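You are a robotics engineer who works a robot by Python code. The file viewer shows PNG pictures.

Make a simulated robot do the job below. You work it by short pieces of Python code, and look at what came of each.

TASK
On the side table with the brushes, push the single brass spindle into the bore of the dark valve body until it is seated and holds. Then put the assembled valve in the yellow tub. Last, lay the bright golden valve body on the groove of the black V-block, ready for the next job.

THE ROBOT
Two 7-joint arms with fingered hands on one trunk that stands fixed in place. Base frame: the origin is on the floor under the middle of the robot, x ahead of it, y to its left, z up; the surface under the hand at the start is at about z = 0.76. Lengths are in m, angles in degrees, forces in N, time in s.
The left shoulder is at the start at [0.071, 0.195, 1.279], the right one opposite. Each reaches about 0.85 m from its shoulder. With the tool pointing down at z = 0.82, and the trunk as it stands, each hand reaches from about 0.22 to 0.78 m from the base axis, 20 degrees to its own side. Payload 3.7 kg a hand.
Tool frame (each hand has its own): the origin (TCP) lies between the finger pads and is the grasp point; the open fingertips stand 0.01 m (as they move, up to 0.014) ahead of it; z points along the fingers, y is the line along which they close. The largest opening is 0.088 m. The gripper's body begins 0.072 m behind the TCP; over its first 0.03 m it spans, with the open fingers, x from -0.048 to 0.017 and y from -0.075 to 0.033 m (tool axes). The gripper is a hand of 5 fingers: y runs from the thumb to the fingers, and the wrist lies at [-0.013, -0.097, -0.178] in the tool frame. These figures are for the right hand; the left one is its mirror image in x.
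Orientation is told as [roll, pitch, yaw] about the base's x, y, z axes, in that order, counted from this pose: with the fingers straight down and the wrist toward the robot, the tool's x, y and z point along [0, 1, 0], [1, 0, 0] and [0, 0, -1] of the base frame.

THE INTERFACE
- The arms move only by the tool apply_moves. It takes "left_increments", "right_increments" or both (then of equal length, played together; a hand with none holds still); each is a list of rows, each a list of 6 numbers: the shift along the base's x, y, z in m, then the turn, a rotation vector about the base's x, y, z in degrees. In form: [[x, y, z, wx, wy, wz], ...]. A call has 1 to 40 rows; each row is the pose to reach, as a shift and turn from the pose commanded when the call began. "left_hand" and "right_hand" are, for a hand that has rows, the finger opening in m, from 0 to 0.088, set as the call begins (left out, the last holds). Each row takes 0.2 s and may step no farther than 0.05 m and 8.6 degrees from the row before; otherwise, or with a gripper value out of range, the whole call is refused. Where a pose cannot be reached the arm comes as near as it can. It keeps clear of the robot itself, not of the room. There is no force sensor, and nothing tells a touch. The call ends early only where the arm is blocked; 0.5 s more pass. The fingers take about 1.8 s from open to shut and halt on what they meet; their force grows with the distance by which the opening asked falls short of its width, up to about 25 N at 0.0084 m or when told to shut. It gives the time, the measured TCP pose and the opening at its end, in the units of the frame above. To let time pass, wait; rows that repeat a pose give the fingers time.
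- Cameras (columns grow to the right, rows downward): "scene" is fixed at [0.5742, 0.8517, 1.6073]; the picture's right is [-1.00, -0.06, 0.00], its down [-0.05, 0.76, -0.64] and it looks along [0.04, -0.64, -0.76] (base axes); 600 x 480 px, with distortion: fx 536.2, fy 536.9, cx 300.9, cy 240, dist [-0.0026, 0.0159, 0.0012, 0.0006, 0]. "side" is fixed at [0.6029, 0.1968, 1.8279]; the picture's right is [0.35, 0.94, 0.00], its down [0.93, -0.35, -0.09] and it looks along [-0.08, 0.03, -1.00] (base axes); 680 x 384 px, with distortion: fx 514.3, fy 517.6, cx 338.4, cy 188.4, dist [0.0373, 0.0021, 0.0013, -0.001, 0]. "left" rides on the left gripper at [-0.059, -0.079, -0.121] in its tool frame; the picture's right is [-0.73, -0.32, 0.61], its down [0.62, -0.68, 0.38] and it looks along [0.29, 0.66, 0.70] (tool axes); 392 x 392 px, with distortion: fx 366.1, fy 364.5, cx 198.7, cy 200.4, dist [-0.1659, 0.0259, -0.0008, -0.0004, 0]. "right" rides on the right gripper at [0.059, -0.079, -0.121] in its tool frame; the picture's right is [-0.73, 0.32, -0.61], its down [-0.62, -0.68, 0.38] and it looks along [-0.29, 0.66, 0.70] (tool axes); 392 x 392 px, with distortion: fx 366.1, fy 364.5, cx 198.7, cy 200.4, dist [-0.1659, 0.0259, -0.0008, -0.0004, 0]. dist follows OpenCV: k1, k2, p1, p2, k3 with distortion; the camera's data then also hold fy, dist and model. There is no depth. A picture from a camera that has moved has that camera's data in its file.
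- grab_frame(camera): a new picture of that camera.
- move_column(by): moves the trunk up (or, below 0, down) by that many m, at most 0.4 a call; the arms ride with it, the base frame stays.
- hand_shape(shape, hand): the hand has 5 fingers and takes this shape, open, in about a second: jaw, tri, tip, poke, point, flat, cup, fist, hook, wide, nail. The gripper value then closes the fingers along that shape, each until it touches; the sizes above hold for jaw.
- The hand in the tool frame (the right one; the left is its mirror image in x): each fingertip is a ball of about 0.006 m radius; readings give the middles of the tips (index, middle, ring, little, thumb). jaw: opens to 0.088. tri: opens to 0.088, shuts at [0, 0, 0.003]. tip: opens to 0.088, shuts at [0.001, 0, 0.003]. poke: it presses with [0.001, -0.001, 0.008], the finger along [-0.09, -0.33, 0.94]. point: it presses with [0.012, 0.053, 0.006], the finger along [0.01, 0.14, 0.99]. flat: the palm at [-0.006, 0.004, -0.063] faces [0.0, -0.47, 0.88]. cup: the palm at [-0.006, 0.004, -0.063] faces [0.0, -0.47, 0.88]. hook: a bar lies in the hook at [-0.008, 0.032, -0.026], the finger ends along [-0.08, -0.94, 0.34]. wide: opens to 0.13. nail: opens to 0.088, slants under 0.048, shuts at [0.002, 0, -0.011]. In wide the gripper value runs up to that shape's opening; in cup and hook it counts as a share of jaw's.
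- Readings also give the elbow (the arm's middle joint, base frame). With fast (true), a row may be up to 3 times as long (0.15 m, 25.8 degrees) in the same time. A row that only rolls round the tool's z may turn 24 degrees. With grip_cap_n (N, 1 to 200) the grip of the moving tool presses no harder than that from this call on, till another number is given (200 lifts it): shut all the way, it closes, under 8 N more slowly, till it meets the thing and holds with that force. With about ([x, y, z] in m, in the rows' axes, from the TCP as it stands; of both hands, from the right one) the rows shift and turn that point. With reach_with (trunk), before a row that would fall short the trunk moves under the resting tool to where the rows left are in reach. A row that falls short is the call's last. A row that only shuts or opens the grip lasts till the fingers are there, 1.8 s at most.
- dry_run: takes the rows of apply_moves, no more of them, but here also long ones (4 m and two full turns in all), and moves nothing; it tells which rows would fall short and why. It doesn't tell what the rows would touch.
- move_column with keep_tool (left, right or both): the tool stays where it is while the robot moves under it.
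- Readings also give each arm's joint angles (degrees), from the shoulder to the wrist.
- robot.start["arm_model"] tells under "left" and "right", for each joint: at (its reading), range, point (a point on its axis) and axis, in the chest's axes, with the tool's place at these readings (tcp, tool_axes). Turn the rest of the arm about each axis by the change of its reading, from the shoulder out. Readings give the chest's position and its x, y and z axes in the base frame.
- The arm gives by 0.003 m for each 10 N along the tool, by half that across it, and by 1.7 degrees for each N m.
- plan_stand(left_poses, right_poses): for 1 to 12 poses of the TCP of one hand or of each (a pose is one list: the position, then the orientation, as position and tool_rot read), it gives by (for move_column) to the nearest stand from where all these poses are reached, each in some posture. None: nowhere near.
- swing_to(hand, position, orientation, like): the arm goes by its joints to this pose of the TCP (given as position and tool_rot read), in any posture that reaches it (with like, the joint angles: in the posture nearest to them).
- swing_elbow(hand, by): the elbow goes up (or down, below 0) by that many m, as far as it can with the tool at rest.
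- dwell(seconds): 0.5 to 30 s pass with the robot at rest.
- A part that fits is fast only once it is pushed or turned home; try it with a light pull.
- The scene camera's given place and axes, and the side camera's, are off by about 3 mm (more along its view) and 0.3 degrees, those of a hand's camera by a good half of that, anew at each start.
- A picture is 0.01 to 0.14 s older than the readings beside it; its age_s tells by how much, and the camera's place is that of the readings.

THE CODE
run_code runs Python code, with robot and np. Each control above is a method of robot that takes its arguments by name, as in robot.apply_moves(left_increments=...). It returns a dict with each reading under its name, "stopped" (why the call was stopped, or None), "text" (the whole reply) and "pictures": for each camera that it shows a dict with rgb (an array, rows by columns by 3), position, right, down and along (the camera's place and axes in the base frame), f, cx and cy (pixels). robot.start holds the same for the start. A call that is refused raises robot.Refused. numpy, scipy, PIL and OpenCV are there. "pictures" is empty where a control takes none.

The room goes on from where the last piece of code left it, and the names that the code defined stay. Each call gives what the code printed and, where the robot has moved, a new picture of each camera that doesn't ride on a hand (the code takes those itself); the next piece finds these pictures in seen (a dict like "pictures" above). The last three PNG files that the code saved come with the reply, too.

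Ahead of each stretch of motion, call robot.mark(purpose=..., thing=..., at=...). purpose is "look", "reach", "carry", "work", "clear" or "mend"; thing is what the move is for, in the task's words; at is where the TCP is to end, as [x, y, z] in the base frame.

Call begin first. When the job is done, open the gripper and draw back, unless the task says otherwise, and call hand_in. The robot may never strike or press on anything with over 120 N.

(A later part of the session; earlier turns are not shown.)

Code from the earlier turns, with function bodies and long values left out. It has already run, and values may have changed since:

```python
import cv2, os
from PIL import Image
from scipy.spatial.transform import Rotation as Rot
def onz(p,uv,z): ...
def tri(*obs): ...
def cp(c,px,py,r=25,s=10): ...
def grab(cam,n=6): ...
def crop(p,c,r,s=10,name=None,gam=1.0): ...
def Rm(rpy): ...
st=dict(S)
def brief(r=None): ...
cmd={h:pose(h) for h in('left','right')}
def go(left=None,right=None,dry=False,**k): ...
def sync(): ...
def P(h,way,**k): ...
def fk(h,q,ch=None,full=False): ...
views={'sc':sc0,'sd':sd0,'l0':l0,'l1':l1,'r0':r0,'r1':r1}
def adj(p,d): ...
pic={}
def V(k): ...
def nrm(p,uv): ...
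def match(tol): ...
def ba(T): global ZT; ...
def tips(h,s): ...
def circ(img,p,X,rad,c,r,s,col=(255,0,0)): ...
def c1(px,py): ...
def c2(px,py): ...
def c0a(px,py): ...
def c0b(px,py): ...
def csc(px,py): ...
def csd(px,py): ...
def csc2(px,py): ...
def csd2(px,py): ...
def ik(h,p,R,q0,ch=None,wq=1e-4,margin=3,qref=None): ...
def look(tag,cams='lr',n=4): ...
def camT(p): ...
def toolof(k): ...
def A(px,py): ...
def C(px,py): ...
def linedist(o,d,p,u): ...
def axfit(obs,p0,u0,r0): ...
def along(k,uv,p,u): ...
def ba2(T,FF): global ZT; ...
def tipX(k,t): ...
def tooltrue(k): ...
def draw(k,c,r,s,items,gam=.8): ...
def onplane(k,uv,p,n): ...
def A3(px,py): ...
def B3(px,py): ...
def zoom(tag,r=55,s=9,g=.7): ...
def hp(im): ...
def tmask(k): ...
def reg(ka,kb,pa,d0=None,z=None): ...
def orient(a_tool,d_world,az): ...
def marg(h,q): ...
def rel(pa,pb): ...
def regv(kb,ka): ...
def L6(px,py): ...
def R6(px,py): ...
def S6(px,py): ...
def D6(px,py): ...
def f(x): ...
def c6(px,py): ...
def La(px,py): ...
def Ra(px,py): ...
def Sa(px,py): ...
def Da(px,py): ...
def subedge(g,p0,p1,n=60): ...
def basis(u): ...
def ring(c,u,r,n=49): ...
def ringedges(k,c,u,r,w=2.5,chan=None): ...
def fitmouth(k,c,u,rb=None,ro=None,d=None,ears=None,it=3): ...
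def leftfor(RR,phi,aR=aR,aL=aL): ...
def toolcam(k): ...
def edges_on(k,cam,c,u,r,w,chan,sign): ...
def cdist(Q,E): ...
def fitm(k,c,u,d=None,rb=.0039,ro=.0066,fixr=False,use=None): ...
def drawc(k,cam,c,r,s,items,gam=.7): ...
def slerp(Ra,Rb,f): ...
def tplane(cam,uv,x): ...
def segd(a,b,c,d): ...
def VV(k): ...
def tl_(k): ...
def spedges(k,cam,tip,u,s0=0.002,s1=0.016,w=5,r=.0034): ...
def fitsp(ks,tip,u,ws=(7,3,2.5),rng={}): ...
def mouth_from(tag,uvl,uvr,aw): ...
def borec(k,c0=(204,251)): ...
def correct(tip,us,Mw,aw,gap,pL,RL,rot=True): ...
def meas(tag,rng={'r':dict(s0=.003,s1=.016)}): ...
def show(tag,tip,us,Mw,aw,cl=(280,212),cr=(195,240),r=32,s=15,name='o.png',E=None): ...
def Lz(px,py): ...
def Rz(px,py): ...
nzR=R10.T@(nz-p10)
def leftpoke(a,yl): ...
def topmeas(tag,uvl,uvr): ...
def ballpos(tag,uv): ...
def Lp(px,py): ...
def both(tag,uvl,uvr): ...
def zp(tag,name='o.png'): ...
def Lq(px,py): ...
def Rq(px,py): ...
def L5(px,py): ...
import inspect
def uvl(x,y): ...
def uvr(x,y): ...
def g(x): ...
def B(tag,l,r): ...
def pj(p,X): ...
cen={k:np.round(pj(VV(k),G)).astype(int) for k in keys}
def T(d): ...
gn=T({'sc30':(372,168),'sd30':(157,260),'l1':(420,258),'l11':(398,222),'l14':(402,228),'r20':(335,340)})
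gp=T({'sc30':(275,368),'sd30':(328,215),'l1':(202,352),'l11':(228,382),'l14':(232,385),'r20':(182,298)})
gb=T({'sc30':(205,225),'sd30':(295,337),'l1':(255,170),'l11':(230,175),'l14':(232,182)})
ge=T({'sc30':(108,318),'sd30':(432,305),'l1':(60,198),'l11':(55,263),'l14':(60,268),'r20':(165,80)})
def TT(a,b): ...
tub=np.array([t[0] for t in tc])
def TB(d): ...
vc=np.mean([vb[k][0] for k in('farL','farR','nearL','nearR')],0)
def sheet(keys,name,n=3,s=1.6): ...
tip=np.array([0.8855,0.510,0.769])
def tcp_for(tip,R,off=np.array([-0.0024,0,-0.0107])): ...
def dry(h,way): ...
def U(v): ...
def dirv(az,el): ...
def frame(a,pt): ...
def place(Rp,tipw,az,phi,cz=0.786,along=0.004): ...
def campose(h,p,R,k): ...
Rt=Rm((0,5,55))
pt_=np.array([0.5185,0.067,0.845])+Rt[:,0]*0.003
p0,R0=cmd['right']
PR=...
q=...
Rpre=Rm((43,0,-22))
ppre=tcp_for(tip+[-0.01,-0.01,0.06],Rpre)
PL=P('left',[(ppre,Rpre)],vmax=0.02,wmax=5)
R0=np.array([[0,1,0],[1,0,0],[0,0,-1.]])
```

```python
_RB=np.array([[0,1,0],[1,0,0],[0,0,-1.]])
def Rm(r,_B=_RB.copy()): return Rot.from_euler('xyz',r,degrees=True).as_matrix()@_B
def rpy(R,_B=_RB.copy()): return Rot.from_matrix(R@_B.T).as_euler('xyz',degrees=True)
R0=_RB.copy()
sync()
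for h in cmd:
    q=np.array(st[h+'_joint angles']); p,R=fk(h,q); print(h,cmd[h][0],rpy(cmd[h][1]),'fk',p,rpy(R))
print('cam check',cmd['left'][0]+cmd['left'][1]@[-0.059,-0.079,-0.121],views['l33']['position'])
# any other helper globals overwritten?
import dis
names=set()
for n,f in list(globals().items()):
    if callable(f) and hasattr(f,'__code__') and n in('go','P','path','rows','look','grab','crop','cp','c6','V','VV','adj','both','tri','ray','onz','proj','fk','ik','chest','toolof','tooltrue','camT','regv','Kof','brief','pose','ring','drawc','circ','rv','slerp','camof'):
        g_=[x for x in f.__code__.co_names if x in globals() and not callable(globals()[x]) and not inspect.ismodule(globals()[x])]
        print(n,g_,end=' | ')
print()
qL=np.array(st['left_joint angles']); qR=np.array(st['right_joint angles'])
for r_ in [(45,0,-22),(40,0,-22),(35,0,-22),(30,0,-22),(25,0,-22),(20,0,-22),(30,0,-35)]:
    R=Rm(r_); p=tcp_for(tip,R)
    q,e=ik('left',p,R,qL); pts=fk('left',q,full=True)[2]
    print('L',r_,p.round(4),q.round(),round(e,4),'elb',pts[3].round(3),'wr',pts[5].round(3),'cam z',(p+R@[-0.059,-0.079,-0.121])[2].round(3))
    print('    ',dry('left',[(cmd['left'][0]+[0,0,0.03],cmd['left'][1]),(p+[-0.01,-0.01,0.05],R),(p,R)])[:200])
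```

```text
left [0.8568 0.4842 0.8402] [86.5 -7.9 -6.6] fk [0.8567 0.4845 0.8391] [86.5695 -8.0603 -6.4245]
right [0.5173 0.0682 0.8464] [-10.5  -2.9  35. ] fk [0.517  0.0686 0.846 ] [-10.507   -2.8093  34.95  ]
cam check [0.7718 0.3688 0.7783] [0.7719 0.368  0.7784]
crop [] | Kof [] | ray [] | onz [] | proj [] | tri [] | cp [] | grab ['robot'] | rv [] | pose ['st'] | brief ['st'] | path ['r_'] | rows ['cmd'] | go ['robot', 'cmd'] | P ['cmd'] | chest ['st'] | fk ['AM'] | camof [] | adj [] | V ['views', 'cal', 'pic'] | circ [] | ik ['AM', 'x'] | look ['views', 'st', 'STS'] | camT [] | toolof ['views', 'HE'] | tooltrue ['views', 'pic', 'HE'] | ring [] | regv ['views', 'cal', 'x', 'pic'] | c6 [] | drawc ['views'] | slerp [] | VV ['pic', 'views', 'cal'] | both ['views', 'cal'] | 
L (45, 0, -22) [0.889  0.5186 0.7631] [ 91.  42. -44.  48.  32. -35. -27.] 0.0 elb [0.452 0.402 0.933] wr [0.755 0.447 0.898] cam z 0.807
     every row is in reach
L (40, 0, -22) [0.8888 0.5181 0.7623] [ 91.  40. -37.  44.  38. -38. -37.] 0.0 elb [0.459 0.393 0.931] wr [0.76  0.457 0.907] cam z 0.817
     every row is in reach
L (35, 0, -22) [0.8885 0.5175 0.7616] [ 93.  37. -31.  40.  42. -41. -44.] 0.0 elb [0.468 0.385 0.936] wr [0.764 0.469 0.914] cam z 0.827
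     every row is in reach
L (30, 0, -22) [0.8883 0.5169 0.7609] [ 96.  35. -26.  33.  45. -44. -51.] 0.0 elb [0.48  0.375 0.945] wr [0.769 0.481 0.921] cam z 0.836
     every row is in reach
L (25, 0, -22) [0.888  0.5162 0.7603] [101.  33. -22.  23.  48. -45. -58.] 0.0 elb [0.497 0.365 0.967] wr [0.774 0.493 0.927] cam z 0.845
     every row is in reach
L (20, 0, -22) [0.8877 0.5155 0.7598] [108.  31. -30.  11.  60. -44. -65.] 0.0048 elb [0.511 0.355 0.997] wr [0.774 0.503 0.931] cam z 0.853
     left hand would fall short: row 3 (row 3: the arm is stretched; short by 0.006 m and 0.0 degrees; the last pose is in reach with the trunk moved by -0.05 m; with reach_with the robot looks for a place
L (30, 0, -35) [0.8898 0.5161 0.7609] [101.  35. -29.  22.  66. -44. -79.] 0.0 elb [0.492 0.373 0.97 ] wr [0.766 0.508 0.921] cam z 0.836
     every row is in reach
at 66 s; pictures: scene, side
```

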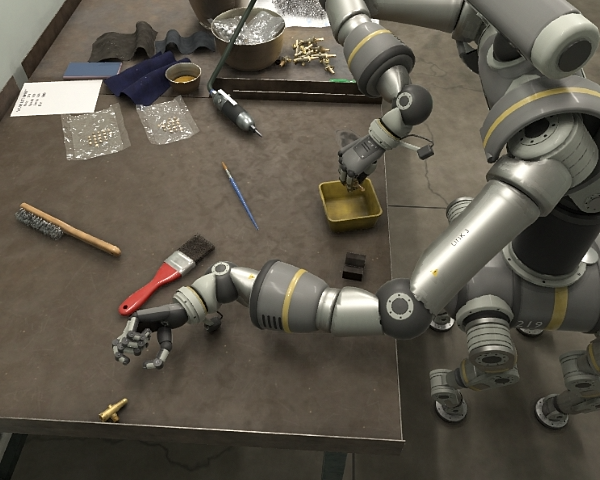

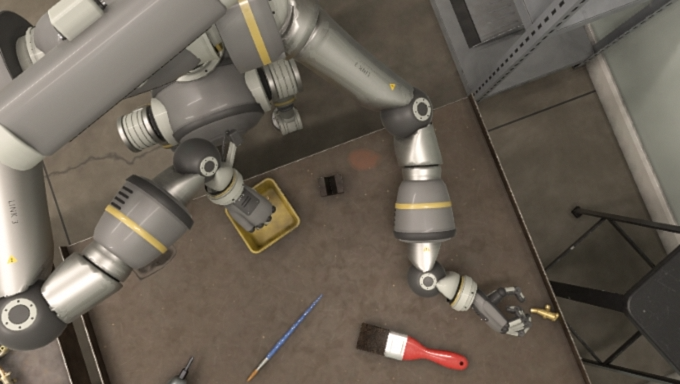

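```python
v=VV('r33')
print('tub corners in h.png',[(pj(v,t)*2.5+[980,0]).round() for t in tub])
Rpre=Rm((30,0,-22))
for off in ([0,0,0.06],[0,0,0.05],[-0.005,0.005,0.05]):
    p=tcp_for(tip+off,Rpre); v=campose('left',p,Rpre,'l33')
    print(off,p,[pj(v,x[0]).round() for x in (gn,gp,gb,ge)])
ppre=tcp_for(tip+[0,0,0.058],Rpre)
pl,Rl=cmd['left']
PL=P('left',[(pl+[0.002,0.002,0.01],slerp(Rl,Rpre,0.2)),(ppre,Rpre)],vmax=0.02,wmax=7)
Rt=Rm((-6,4,55)); pin=np.array([0.5185,0.067,0.777])+Rt[:,0]*0.003
pr,Rr=cmd['right']
PR=P('right',[(np.r_[pin[:2],0.825],Rt),(pin,Rt)],vmax=0.01,wmax=5)
for h,Ps in(('left',PL),('right',PR)):
    q=np.array(st[h+'_joint angles']); print(h,len(Ps),dry(h,Ps))
    for p,R in Ps:
        q,e=ik(h,p,R,q); cam=p+R@[0.059 if h=='right' else -0.059,-0.079,-0.121]
        print(p.round(3),rpy(R).round(),q.round(),round(e,4),'cam',cam.round(3),'wrist',(p+R@[0,-0.097,-0.178]).round(3))
```

```text
tub corners in h.png [array([1551.,  768.]), array([1298., 1116.]), array([958., 622.]), array([1358.,  401.])]
[0, 0, 0.06] [0.8883 0.5169 0.8209] [array([325., 240.]), array([296., 294.]), array([272., 252.]), array([242., 290.])]
[0, 0, 0.05] [0.8883 0.5169 0.8109] [array([309., 241.]), array([281., 296.]), array([256., 253.]), array([226., 292.])]
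[-0.005, 0.005, 0.05] [0.8833 0.5219 0.8109] [array([305., 227.]), array([278., 283.]), array([253., 239.]), array([223., 279.])]
left 10 every row is in reach
[0.857 0.485 0.843] [83. -7. -7.] [ 85.  41. -52.  68. -32. -64.  14.] 0.0 cam [0.769 0.368 0.789] wrist [0.737 0.322 0.851]
[0.858 0.486 0.849] [77. -6. -9.] [ 84.  42. -47.  72. -24. -61.   9.] 0.0 cam [0.764 0.367 0.81 ] wrist [0.734 0.329 0.878]
[0.862 0.489 0.847] [ 71.  -4. -10.] [ 85.  43. -44.  73. -16. -59.   4.] 0.0 cam [0.762 0.371 0.825] wrist [0.733 0.341 0.898]
[0.866 0.493 0.843] [ 65.  -3. -12.] [ 85.  44. -42.  72.  -7. -56.  -1.] 0.0 cam [0.762 0.377 0.837] wrist [0.735 0.356 0.914]
[0.87  0.498 0.838] [ 58.  -2. -13.] [ 86.  44. -40.  70.   2. -53.  -6.] 0.0 cam [0.762 0.386 0.849] wrist [0.737 0.373 0.928]
[0.874 0.502 0.834] [ 52.  -1. -15.] [ 88.  44. -38.  67.  12. -51. -12.] 0.0 cam [0.763 0.396 0.86 ] wrist [0.741 0.392 0.941]
[0.878 0.506 0.83 ] [ 46.  -1. -17.] [ 90.  44. -37.  62.  23. -50. -20.] 0.0 cam [0.765 0.407 0.871] wrist [0.747 0.413 0.953]
[0.882 0.51  0.825] [ 40.  -0. -19.] [ 93.  43. -36.  56.  33. -49. -28.] 0.0 cam [0.767 0.42  0.881] wrist [0.753 0.435 0.962]
[0.886 0.515 0.821] [ 33.  -0. -21.] [ 96.  41. -33.  47.  43. -50. -39.] 0.0 cam [0.771 0.435 0.89 ] wrist [0.761 0.459 0.97 ]
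[0.888 0.517 0.819] [ 30.   0. -22.] [ 99.  40. -32.  42.  47. -50. -44.] 0.0 cam [0.773 0.443 0.894] wrist [0.765 0.471 0.973]
right 11 every row is in reach
[0.517 0.068 0.844] [-10.  -2.  37.] [ 134.   14. -106.  136. -136.   84.  -91.] 0.0 cam [0.403 0.082 0.95 ] wrist [0.416 0.031 1.016]
[0.517 0.068 0.84 ] [-9. -1. 41.] [ 135.   15. -107.  136. -135.   78.  -94.] 0.0 cam [0.405 0.074 0.949] wrist [0.424 0.025 1.014]
[0.517 0.068 0.835] [-8.  1. 46.] [ 136.   16. -109.  135. -134.   72.  -98.] 0.0 cam [0.408 0.067 0.947] wrist [0.432 0.02  1.013]
[0.516 0.069 0.831] [-7.  2. 50.] [ 136.   18. -109.  134. -133.   68. -103.] 0.0 cam [0.412 0.06  0.946] wrist [0.441 0.015 1.011]
[0.516 0.069 0.826] [-6.  4. 54.] [ 136.   19. -110.  133. -131.   63. -109.] 0.0 cam [0.416 0.053 0.945] wrist [0.45  0.011 1.009]
[0.516 0.069 0.818] [-6.  4. 55.] [ 135.   19. -111.  132. -132.   62. -110.] 0.0 cam [0.417 0.052 0.937] wrist [0.452 0.01  1.001]
[0.516 0.069 0.809] [-6.  4. 55.] [ 134.   19. -112.  132. -133.   62. -109.] 0.0 cam [0.417 0.052 0.928] wrist [0.452 0.01  0.992]
[0.516 0.069 0.8  ] [-6.  4. 55.] [ 133.   18. -113.  131. -135.   62. -109.] 0.0 cam [0.417 0.052 0.919] wrist [0.452 0.01  0.983]
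[0.516 0.069 0.79 ] [-6.  4. 55.] [ 132.   18. -113.  131. -137.   62. -109.] 0.0 cam [0.417 0.052 0.91 ] wrist [0.452 0.01  0.974]
[0.516 0.069 0.781] [-6.  4. 55.] [ 130.   18. -114.  130. -138.   61. -108.] 0.0 cam [0.417 0.052 0.901] wrist [0.452 0.01  0.965]
[0.516 0.069 0.777] [-6.  4. 55.] [ 130.   18. -114.  130. -139.   62. -109.] 0.0 cam [0.417 0.052 0.896] wrist [0.452 0.01  0.96 ]
at 66 s; pictures: scene, side
```

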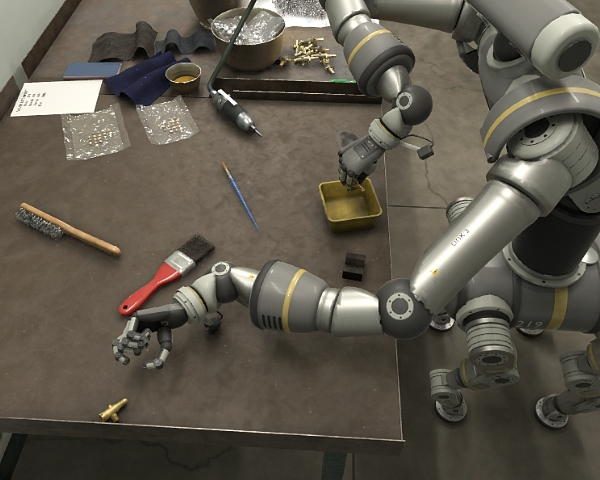

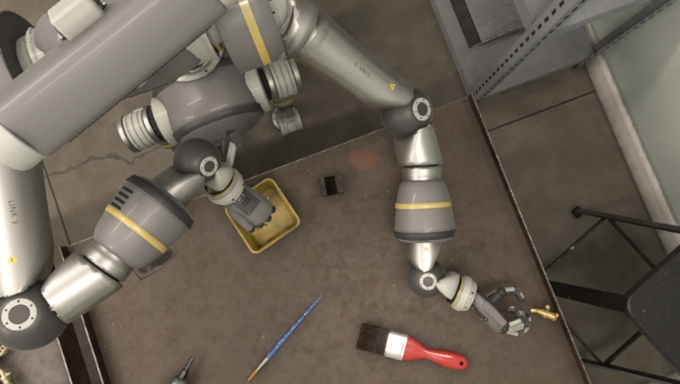

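```python
robot.mark(purpose='mend',thing='golden valve body',at=[float(x) for x in ppre])
go(left=PL)
print(brief())
if st['stopped'] is None:
    robot.mark(purpose='carry',thing='assembled valve',at=[float(x) for x in pin])
    go(right=PR)
    print(brief())
look('34',n=6)
views['sc34']=grab('scene',4); views['sd34']=grab('side',4)
Image.fromarray(np.hstack([crop(views['sc34'],(352,190),50,8),crop(views['sd34'],(262,212),50,8)])).save('c.png')
```

```text
left [0.8883, 0.5175, 0.8186] [31.1, -0.5, -21.2] w 0.0208 q [99.2, 42.2, -39.7, 44.0, 50.0, -47.8, -39.3] elb [0.4661, 0.4022, 0.9663]
right [0.5177, 0.0683, 0.846] [-10.5, -2.9, 35.0] w 0.0 q [133.6, 12.7, -105.8, 136.0, -136.2, 86.1, -88.3] elb [0.5572, -0.2397, 1.098]
t 68.4 stopped None chest [0.211, 0.0002, 1.0803]
None
left [0.888, 0.5175, 0.8185] [31.2, -0.4, -21.2] w 0.0208 q [99.1, 42.3, -39.7, 44.2, 49.8, -47.8, -39.1] elb [0.467, 0.4015, 0.9669]
right [0.5164, 0.0691, 0.7757] [-6.1, 3.6, 54.9] w 0.0 q [127.1, 18.7, -112.4, 129.8, -139.8, 63.4, -110.2] elb [0.5515, -0.2771, 1.0582]
t 71.1 stopped None chest [0.2109, 0.0002, 1.0804]
None
at 71 s; pictures: scene, side, h.png, c.png
```

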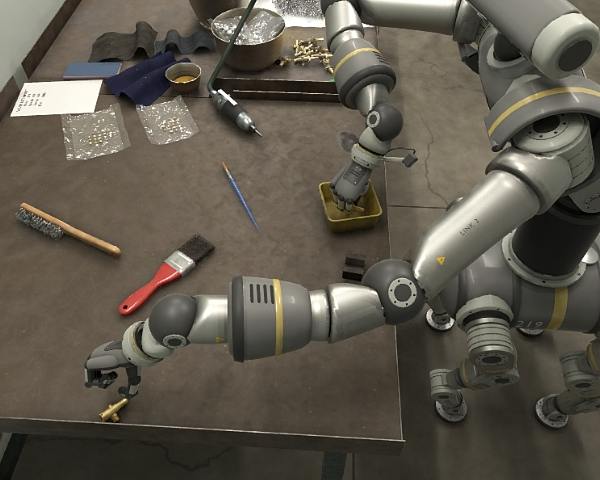

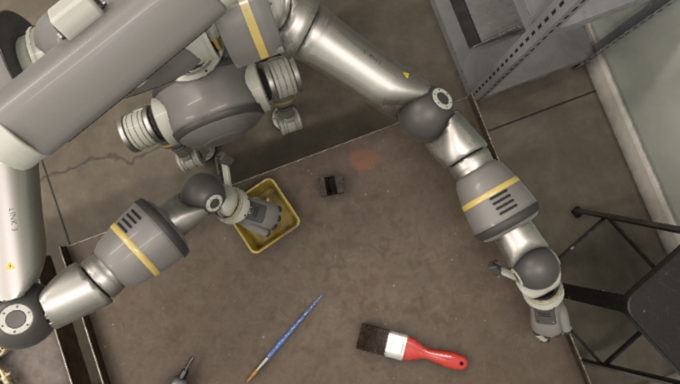

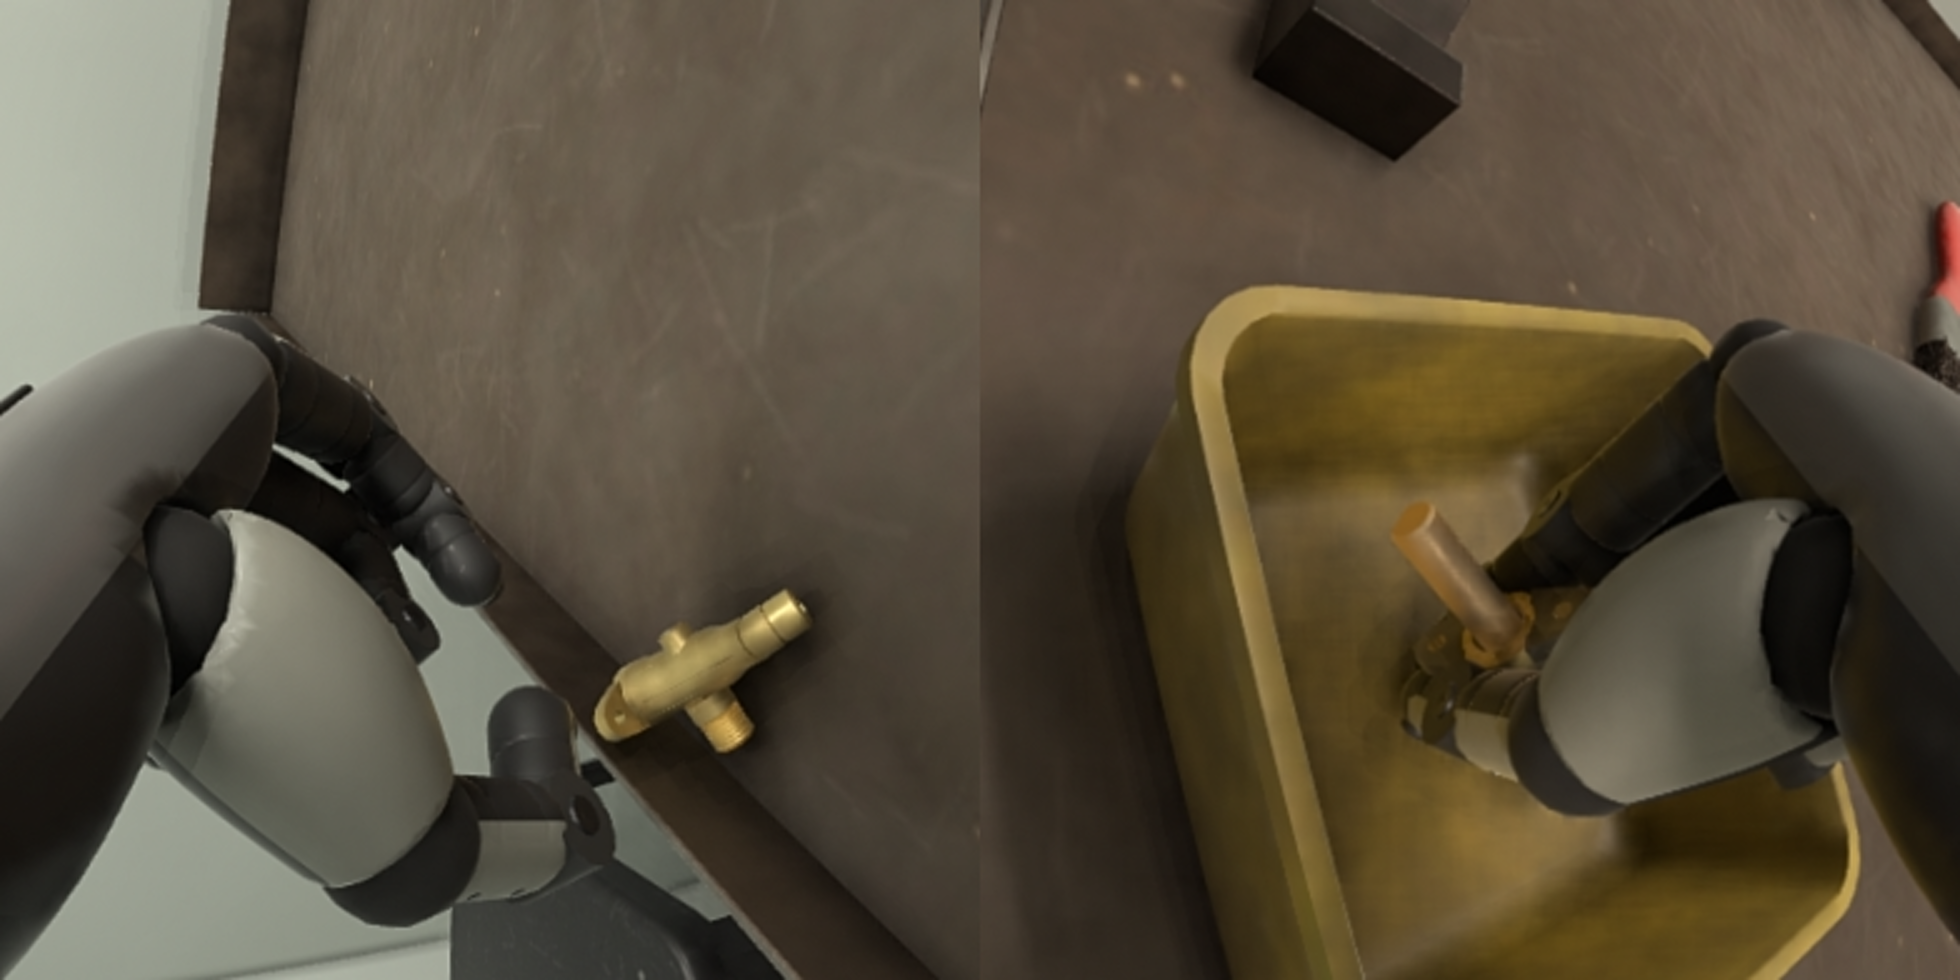

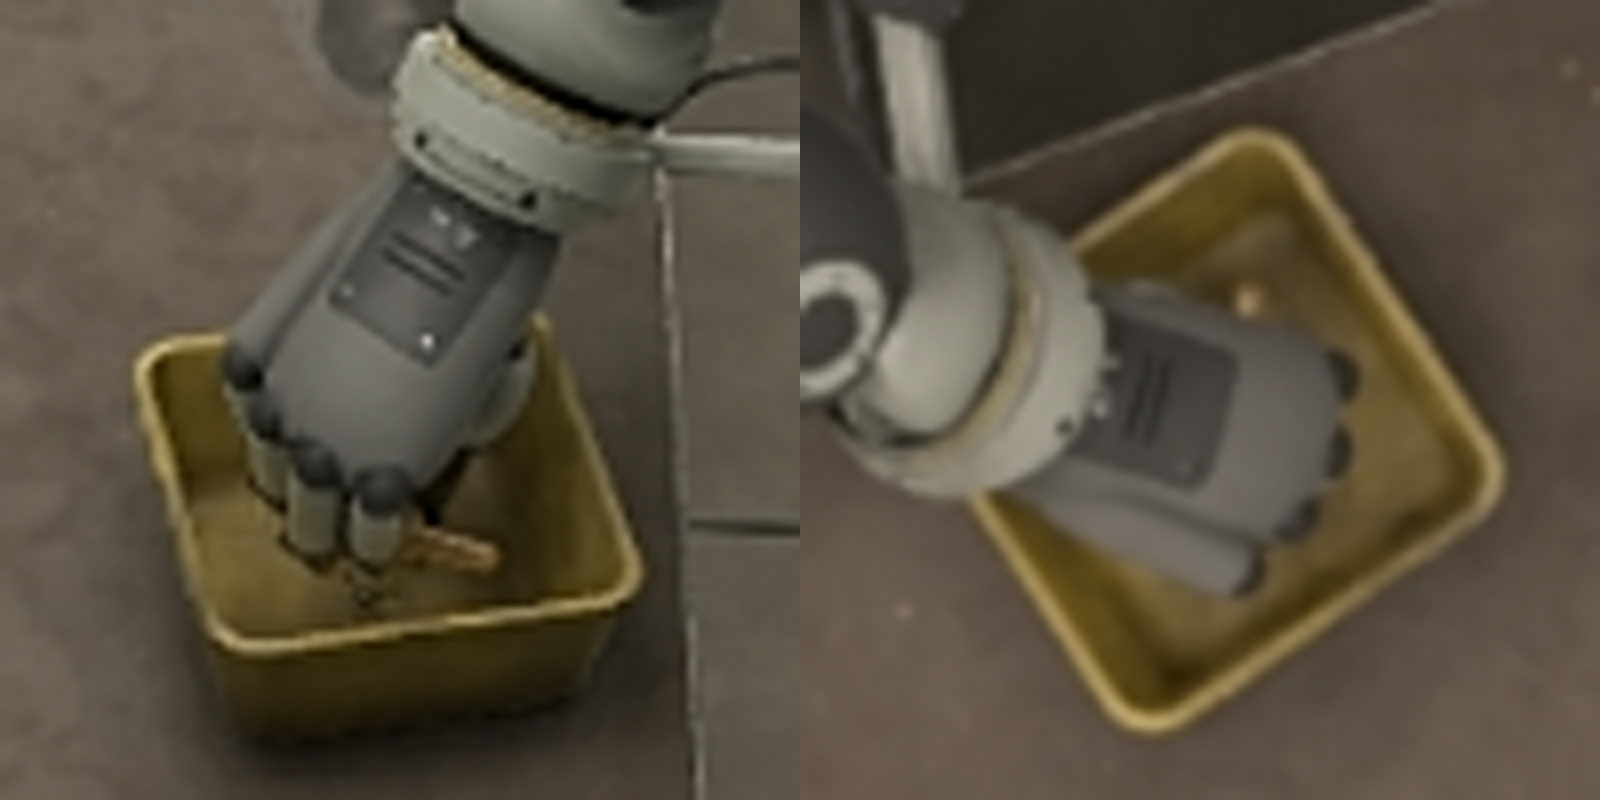

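```python
robot.mark(purpose='clear',thing='assembled valve',at=[0.53,0.04,0.88])
go(right=[cmd['right']],right_hand=0.034)
print(brief())
look('35','r',n=3)
```

```text
left [0.8879, 0.5175, 0.8182] [31.2, -0.4, -21.2] w 0.0208 q [99.1, 42.3, -39.7, 44.2, 49.8, -47.8, -39.1] elb [0.467, 0.4015, 0.9669]
right [0.5164, 0.0692, 0.7762] [-6.2, 3.6, 54.8] w 0.0337 q [127.1, 18.7, -112.4, 129.8, -139.8, 63.4, -110.2] elb [0.5534, -0.2786, 1.0592]
t 73.0 stopped None chest [0.2108, 0.0002, 1.0804]
None
at 73 s; pictures: scene, side, h.png
```

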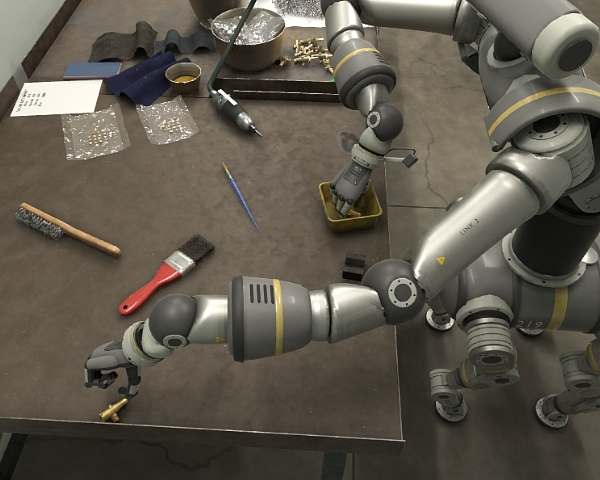

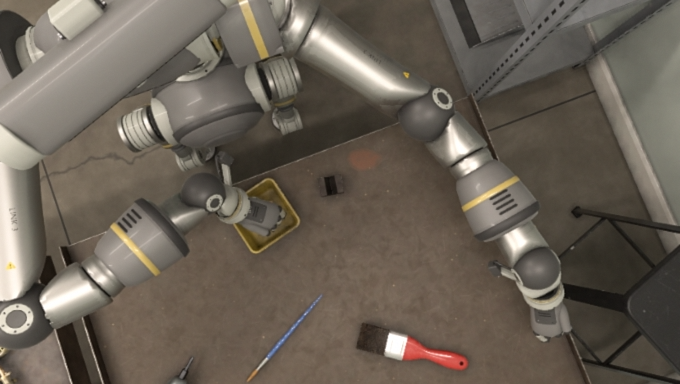

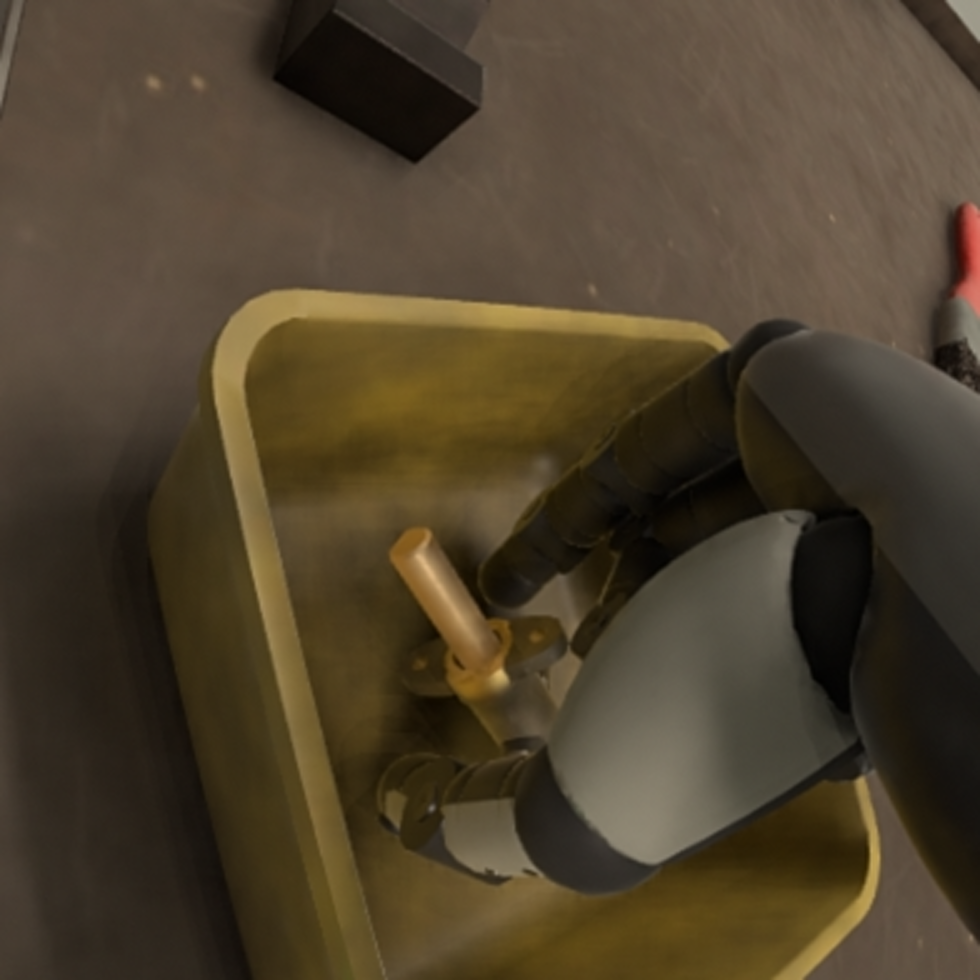

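```python
look('36','l',n=8)
cA=(282,268); cBb=(350,180)
Image.fromarray(np.hstack([crop(views['l36'],cA,50,9,gam=0.8),crop(views['l33'],cBb,30,15,gam=0.8)])).save('c.png')
print(views['l36']['position'],views['l34']['position'],views['l33']['position'],views['l32']['position'])
```

```text
[0.773  0.4394 0.8926] [0.773  0.4394 0.8928] [0.7719 0.368  0.7784] [0.7719 0.368  0.7784]
at 73 s; pictures: h.png, c.png
```

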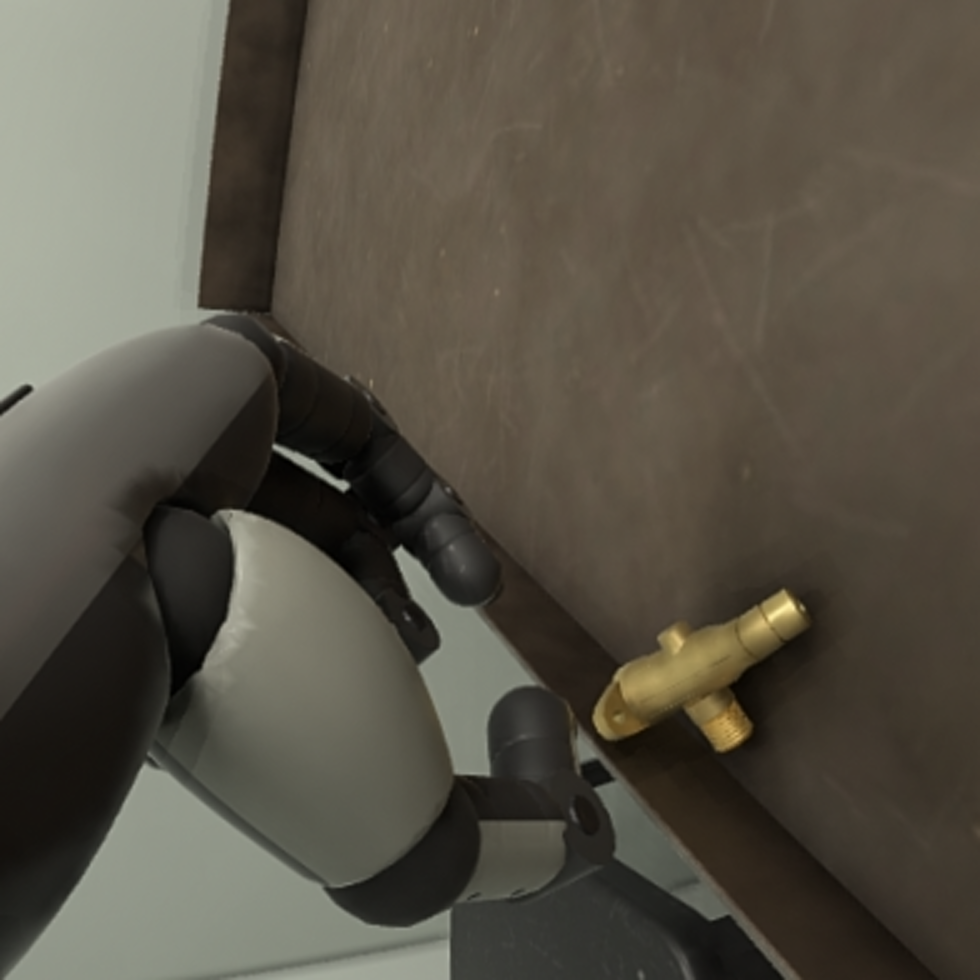

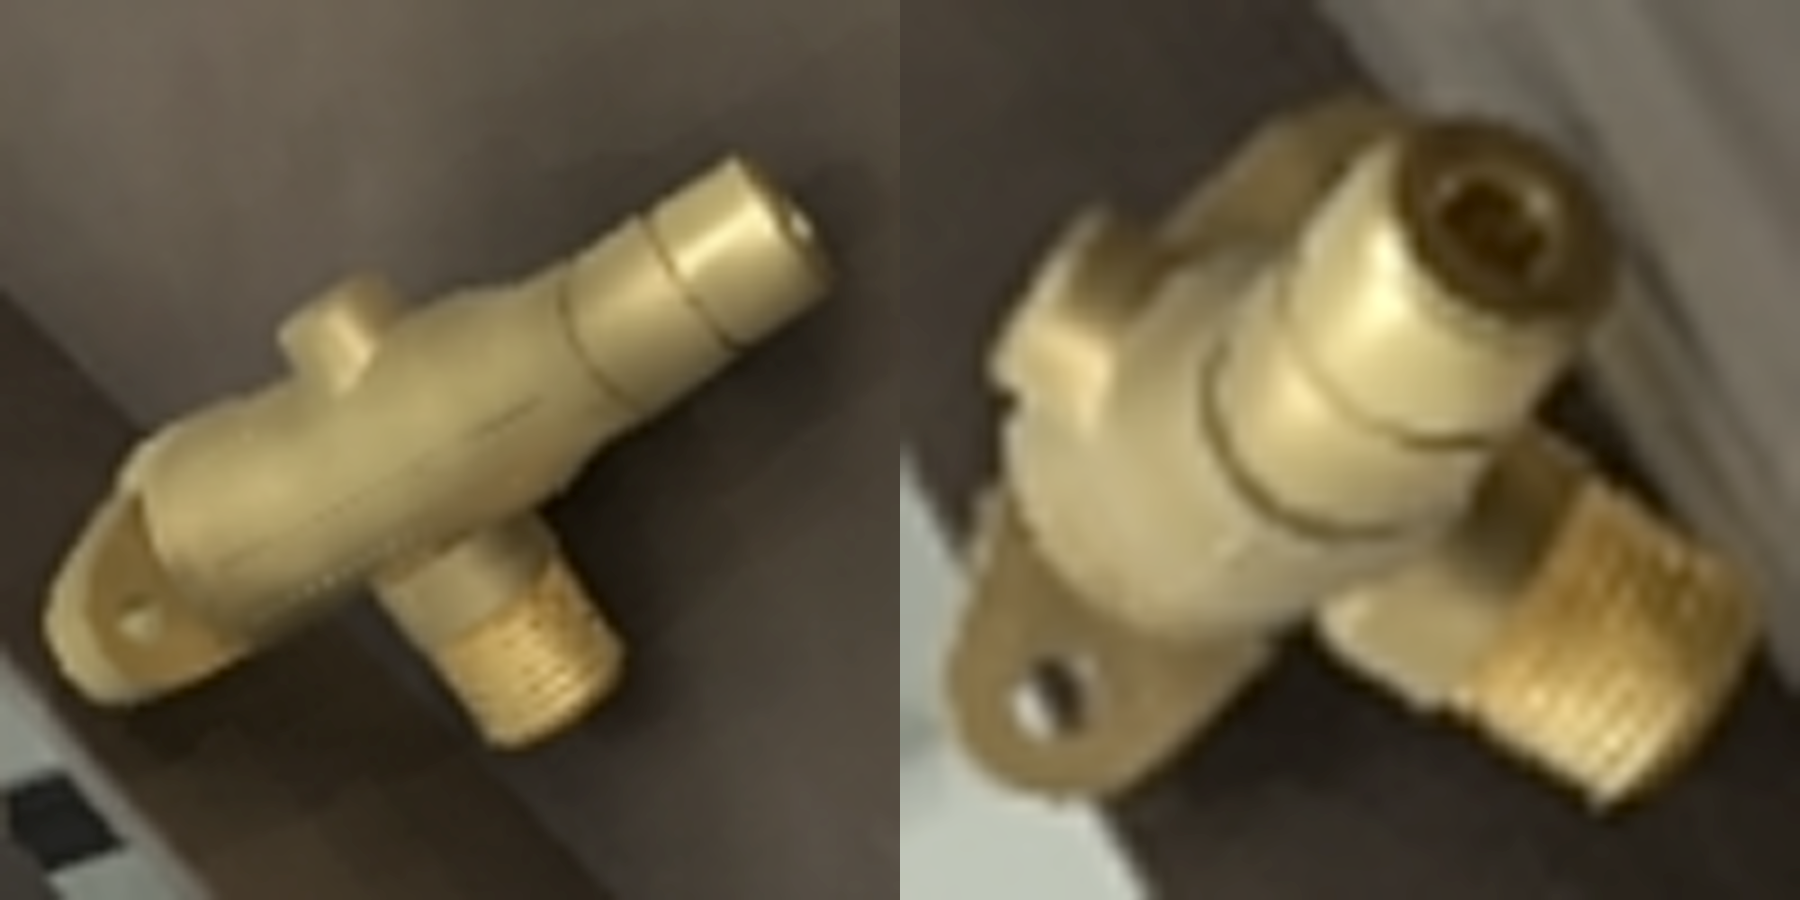

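```python
def T2(a,b): return tri((VV('l36'),cp(cA,*a,50,9)),(VV('l33'),cp(cBb,*b,30,15)))
F={'tip':T2((785,222),(600,218)),'r1':T2((691,280),(495,338)),'r2':T2((601,339),(430,425)),'hole':T2((140,612),(155,695)),
'pend':T2((565,695),(780,690)),'pthr':T2((505,600),(640,595)),'boss':T2((325,305),(150,295)),'fl':T2((205,530),(280,460))}
for k,v in F.items(): print(k,v)
def azel(v): return np.degrees([np.arctan2(v[1],v[0]),np.arcsin(v[2]/np.linalg.norm(v))]).round(1),round(np.linalg.norm(v),4)
f={k:v[0] for k,v in F.items()}
print('tip-r1',azel(f['r1']-f['tip']),'r1-r2',azel(f['r2']-f['r1']),'r2-fl',azel(f['fl']-f['r2']),'port',azel(f['pend']-f['boss']),'ear',azel(f['hole']-f['fl']))
d=np.linalg.norm(f['r1']-VV('l36')['position']); print('nozzle dia',np.hypot(101,130)/9/366*d/1.0,d)
# overlay on far views
keys=['sc30','sd30','l1','l11','l14','r20']
ims=[]
for k in keys:
    im=crop(views[k],cen[k],27,10,gam=0.8).copy()
    for n,X in f.items():
        uv=(pj(VV(k),X)-(cen[k]-27)+.5)*10-.5; cv2.circle(im,tuple(int(x) for x in uv),5,(255,0,0),2)
    ims.append(im)
Image.fromarray(np.vstack([np.hstack(ims[:3]),np.hstack(ims[3:])])).save('c.png')
```

```text
tip (array([0.8835, 0.5051, 0.7661]), [0.0004, 0.0004])
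r1 (array([0.8846, 0.5089, 0.7705]), [0.0004, 0.0004])
r2 (array([0.8866, 0.5134, 0.7735]), [0.0005, 0.0005])
hole (array([0.9025, 0.5394, 0.7865]), [0.0004, 0.0004])
pend (array([0.8873, 0.5375, 0.7672]), [0.0003, 0.0003])
pthr (array([0.8912, 0.5334, 0.7698]), [0.0005, 0.0005])
boss (array([0.9027, 0.5196, 0.779 ]), [0.0004, 0.0004])
fl (array([0.9089, 0.5387, 0.778 ]), [0.0005, 0.0005])
tip-r1 (array([74. , 48.3]), np.float64(0.0059)) r1-r2 (array([66., 31.]), np.float64(0.0058)) r2-fl (array([48.7,  7.6]), np.float64(0.034)) port (array([130.9, -26.5]), np.float64(0.0264)) ear (array([173.8,  52.9]), np.float64(0.0106))
nozzle dia 0.00899708561077227 0.18002498761324068
at 73 s; pictures: c.png
```

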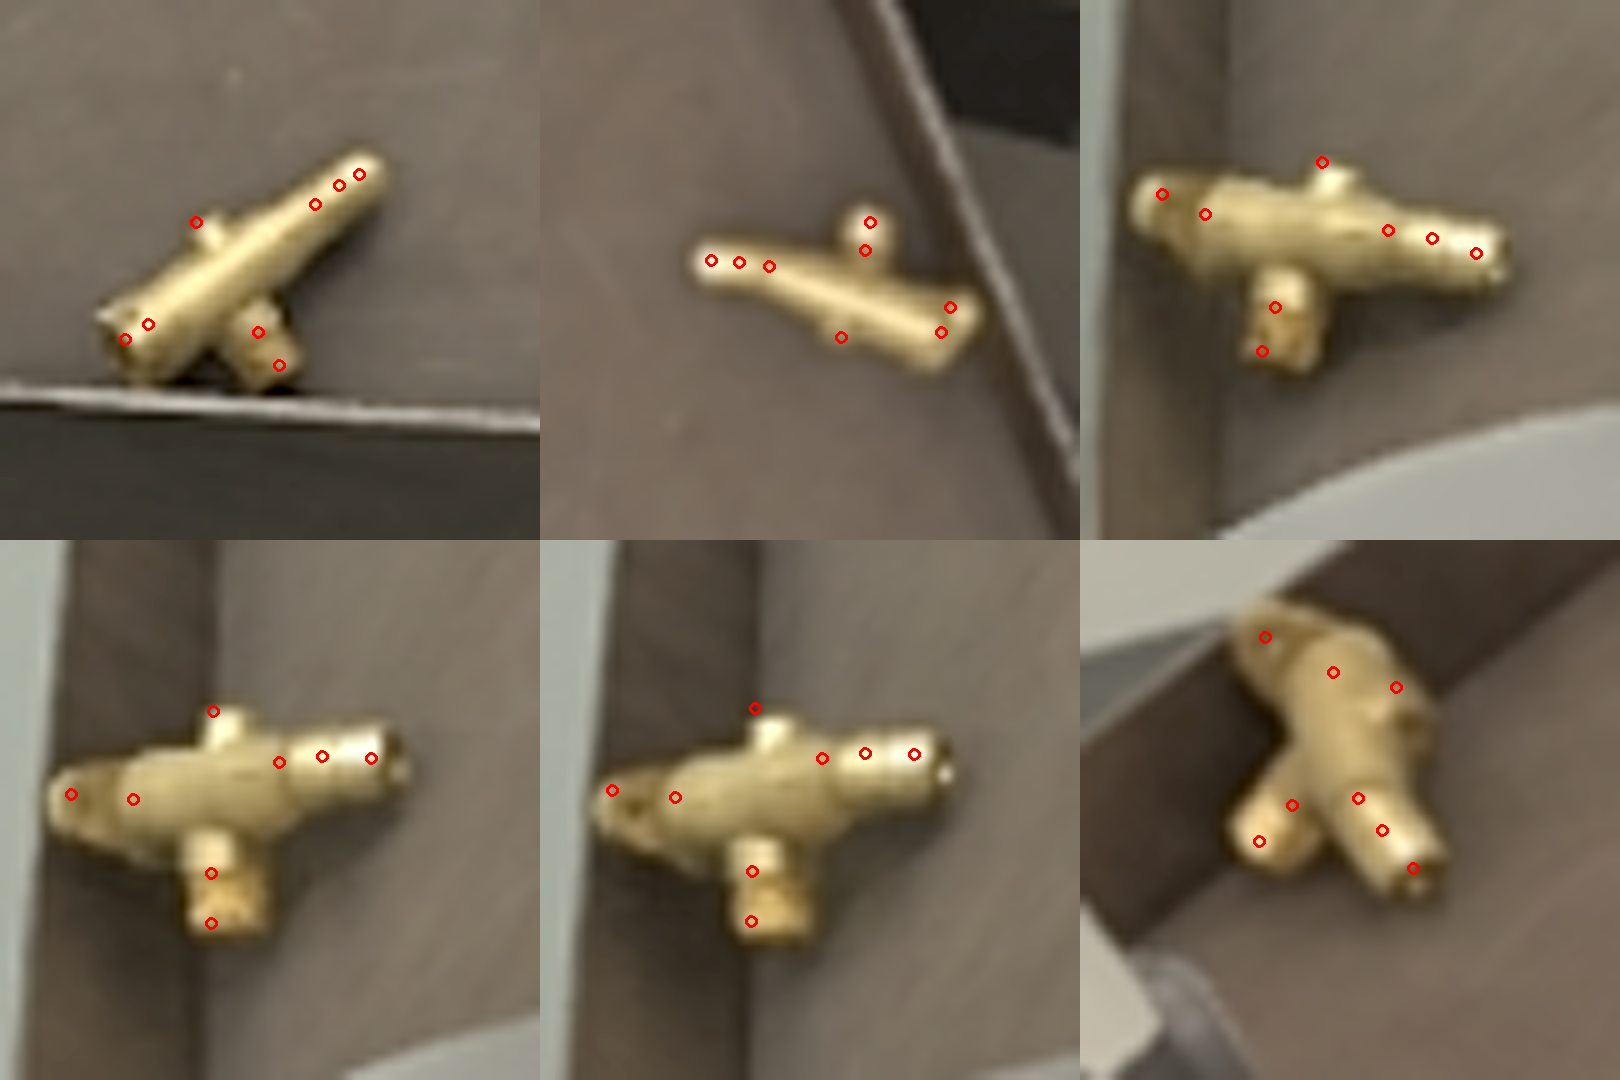

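```python
res={}
for ref in ('l11','l13','l2','l1','l31'):
    pic.pop('l36',None)
    try:
        regv('l36',ref); res[ref]=pic['l36'].copy()
        print(ref,'tip on z=.7635',onz(V('l36'),cp(cA,785,222,50,9),0.7635),'port',onz(V('l36'),cp(cA,565,695,50,9),0.7643),'tool read',toolof('l36')[0])
    except Exception as e: print(ref,'ERR',e)
pic.pop('l36',None)
print('unreg',onz(V('l36'),cp(cA,785,222,50,9),0.7635),onz(V('l36'),cp(cA,565,695,50,9),0.7643))
```

```text
l36 n 21381 corr 0.4 [ 0.7  0.7 -0.6] [0.39 0.49 0.11] tool [0.8869 0.5155 0.8189]
l11 tip on z=.7635 [0.8833 0.5045 0.7635] port [0.8874 0.5373 0.7643] tool read [0.888  0.5164 0.8204]
l36 n 19366 corr 0.12 [ 7.4 21.8  1.9] [ 4.3   1.7  -7.53] tool [0.8813 0.5234 0.8054]
l13 tip on z=.7635 [0.8697 0.5005 0.7635] port [0.8697 0.5279 0.7643] tool read [0.888  0.5164 0.8204]
l36 n 21423 corr 0.5 [ 1.4  0.3 -0.6] [ 0.28  0.38 -0.02] tool [0.8868 0.5154 0.8185]
l2 tip on z=.7635 [0.883  0.5041 0.7635] port [0.887  0.5368 0.7643] tool read [0.888  0.5164 0.8204]
l36 n 23625 corr 0.61 [ 3.4 -0.8  1.1] [ 0.08 -0.21 -0.11] tool [0.8882 0.5153 0.8173]
l1 tip on z=.7635 [0.8839 0.5036 0.7635] port [0.8878 0.5362 0.7643] tool read [0.888  0.5164 0.8204]
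l31 ERR 'NoneType' object is not subscriptable
unreg [0.8862 0.5063 0.7635] [0.8902 0.5396 0.7643]
at 73 s; pictures: none, as the robot has not moved
```

```python
pic['l36']=res['l2']
sh=np.array([-0.0003,-0.0009,-0.0026]); f={k:v[0]+sh for k,v in F.items()}
nz=dirv(70,32); gtip=np.array([0.8832,0.5041,0.7638])
for k,X in f.items(): print(k,X,((pj(V('l36'),X)-(np.array(cA)-50)+.5)*9).round())
C0=(f['boss']*17.4+f['pend']*9)/26.4
a0=U(f['fl']-C0); print('C0',C0,azel(f['fl']-C0))
a0=dirv(48,6); B0=frame(a0,f['pend']-f['boss'])
print('in body frame',{k:(B0.T@(X-C0)*1000).round(1) for k,X in f.items()})
Rp=Rm((32,0,-20)); pinch=gtip+nz*0.0075-Rp[:,2]*0.0015; pgr=tcp_for(pinch,Rp); print(pinch,pgr)
def place(az,phi,cz=0.786,along=0.004,el=0):
    a=dirv(az,el); B1=frame(a,dirv(az+90,phi)); D=B1@B0.T
    C1=np.array([vc[0],vc[1],cz])+a*along
    return C1+D@(pgr-C0),D@Rp
qL=np.array(st['left_joint angles'])
for az in (-11,169):
    for phi in (-15,0,15):
        p,R=place(az,phi)
        q,e=ik('left',p,R,np.array([70,60,-45,135,65,-95,-40 if az<0 else 120.])); pts=fk('left',q,full=True)[2]
        print(az,phi,p.round(3),np.round(rpy(R)),q.round(),round(e,4),'elb',pts[3].round(2),'wr',(p+R@[0.013,-0.097,-0.178]).round(2),'cam',(p+R@[-0.059,-0.079,-0.121]).round(2))
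views['r35']
for p,r_ in [((0.55,-0.02,0.87),(-6,4,55)),((0.56,-0.03,0.87),(5,0,65)),((0.58,-0.02,0.86),(15,0,70)),((0.58,0.0,0.87),(15,0,65))]:
    p=np.array(p); R=Rm(r_); v=campose('right',p,R,'r35'); q,e=ik('right',p,R,np.array(st['right_joint angles']))
    print(p,r_,'block at',pj(v,vc).round(),'tub',pj(v,[0.518,0.067,0.77]).round(),'cam',v['position'].round(2),q.round(),round(e,4),fk('right',q,full=True)[2][3].round(2))
```

```text
tip [0.8832 0.5042 0.7635] [782. 223.]
r1 [0.8843 0.508  0.7679] [690. 281.]
r2 [0.8863 0.5125 0.7709] [601. 341.]
hole [0.9022 0.5385 0.7839] [141. 613.]
pend [0.887  0.5366 0.7646] [563. 693.]
pthr [0.8909 0.5325 0.7672] [505. 602.]
boss [0.9024 0.5187 0.7764] [325. 307.]
fl [0.9086 0.5378 0.7754] [205. 533.]
C0 [0.8972 0.5248 0.7724] (array([48.8, 10.1]), np.float64(0.0176))
in body frame {'tip': array([-25.4,  -0.2,  -7.1]), 'r1': array([-21.5,  -0.5,  -2.7]), 'r2': array([-16.5,  -0.3,   0.2]), 'hole': array([14.7,  0.2, 11.4]), 'pend': array([ 1.1, 17.4, -0. ]), 'pthr': array([ 1. , 11.1, -0.2]), 'boss': array([-0.6, -9. , -0. ]), 'fl': array([17.5, -0.4,  1.2])}
[0.8851 0.5093 0.769 ] [0.8877 0.5166 0.7612]
-11 -15 [0.498 0.219 0.777] [ 31.  13. -78.] [ 61.  83. -51. 141.  55. -45. -30.] 0.0386 elb [0.27 0.52 1.02] wr [0.41 0.26 0.95] cam [0.38 0.25 0.87]
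-11 0 [0.499 0.221 0.778] [ 37.  27. -76.] [ 63.  66. -48. 141.  44. -77. -30.] 0.0551 elb [0.31 0.49 0.94] wr [0.4  0.21 0.96] cam [0.37 0.23 0.87]
-11 15 [0.499 0.223 0.78 ] [ 46.  41. -72.] [  67.   50.  -60.  141.   20. -107.  -30.] 0.0551 elb [0.36 0.43 0.87] wr [0.39 0.17 0.94] cam [0.37 0.21 0.86]
169 -15 [0.516 0.208 0.777] [ 31.  13. 102.] [ 114.   50.  -94.  114.   95. -112.  156.] 0.0 elb [0.46 0.43 1.01] wr [0.61 0.17 0.95] cam [0.64 0.17 0.87]
169 0 [0.515 0.206 0.778] [ 37.  27. 104.] [  99.   55.  -75.  113.   96. -112.  144.] 0.0 elb [0.42 0.45 0.97] wr [0.61 0.21 0.96] cam [0.64 0.19 0.87]
169 15 [0.515 0.204 0.78 ] [ 46.  41. 108.] [  84.   56.  -57.  109.   98. -112.  132.] 0.0 elb [0.39 0.46 0.94] wr [0.62 0.25 0.94] cam [0.65 0.21 0.86]
[ 0.55 -0.02  0.87] (-6, 4, 55) block at [ 58. -26.] tub [ 47. 153.] cam [ 0.45 -0.04  0.99] [ 138.   40. -104.  137. -119.   59. -131.] 0.0 [ 0.5  -0.39  1.11]
[ 0.56 -0.03  0.87] (5, 0, 65) block at [86. 28.] tub [ 65. 171.] cam [ 0.48 -0.08  1.  ] [ 133.   49. -101.  130.  -99.   46. -159.] 0.0 [ 0.47 -0.43  1.09]
[ 0.58 -0.02  0.86] (15, 0, 70) block at [93. 53.] tub [ 65. 189.] cam [ 0.53 -0.09  0.99] [ 118.   46.  -86.  121.  -90.   54. -169.] 0.0157 [ 0.48 -0.41  1.03]
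[0.58 0.   0.87] (15, 0, 65) block at [65. 73.] tub [ 47. 225.] cam [ 0.52 -0.06  1.  ] [ 123.   44.  -91.  119.  -87.   49. -167.] 0.0 [ 0.49 -0.4   1.05]
at 73 s; pictures: none, as the robot has not moved
```

```python
pr,Rr=cmd['right']
prest=np.array([0.57,-0.01,0.87]); Rrest=Rm((12,0,62))
PR=P('right',[(pr+[0,0,0.06],Rr),(prest,Rrest)],vmax=0.025,wmax=6)
offL=np.array([0.0012,0.0014,0.0006])
pab=pgr+offL+[0,0,0.014]
PL=P('left',[(pab,Rp)],vmax=0.012)
for h,Ps in(('left',PL),('right',PR)): print(h,len(Ps),dry(h,Ps),rpy(Ps[-1][1]),Ps[-1][0])
robot.mark(purpose='clear',thing='assembled valve',at=[float(x) for x in prest])
go(right=PR)
robot.mark(purpose='reach',thing='golden valve body',at=[float(x) for x in pgr])
go(left=PL)
print(brief())
look('37',n=6)
```

```text
left 5 every row is in reach [ 32.   0. -20.] [0.8889 0.518  0.7758]
right 8 every row is in reach [12.  0. 62.] [ 0.57 -0.01  0.87]
left [0.8876, 0.5178, 0.7746] [32.9, 0.1, -19.3] w 0.0208 q [96.5, 39.8, -40.3, 40.1, 46.3, -41.9, -37.1] elb [0.4696, 0.3922, 0.9516]
right [0.5709, -0.0084, 0.8701] [11.8, 0.0, 61.9] w 0.0355 q [138.4, 44.2, -108.4, 124.8, -91.3, 38.2, -157.5] elb [0.4794, -0.4066, 1.1113]
t 76.3 stopped None chest [0.2103, 0.0004, 1.0801]
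None
at 76 s; pictures: scene, side, h.png
```

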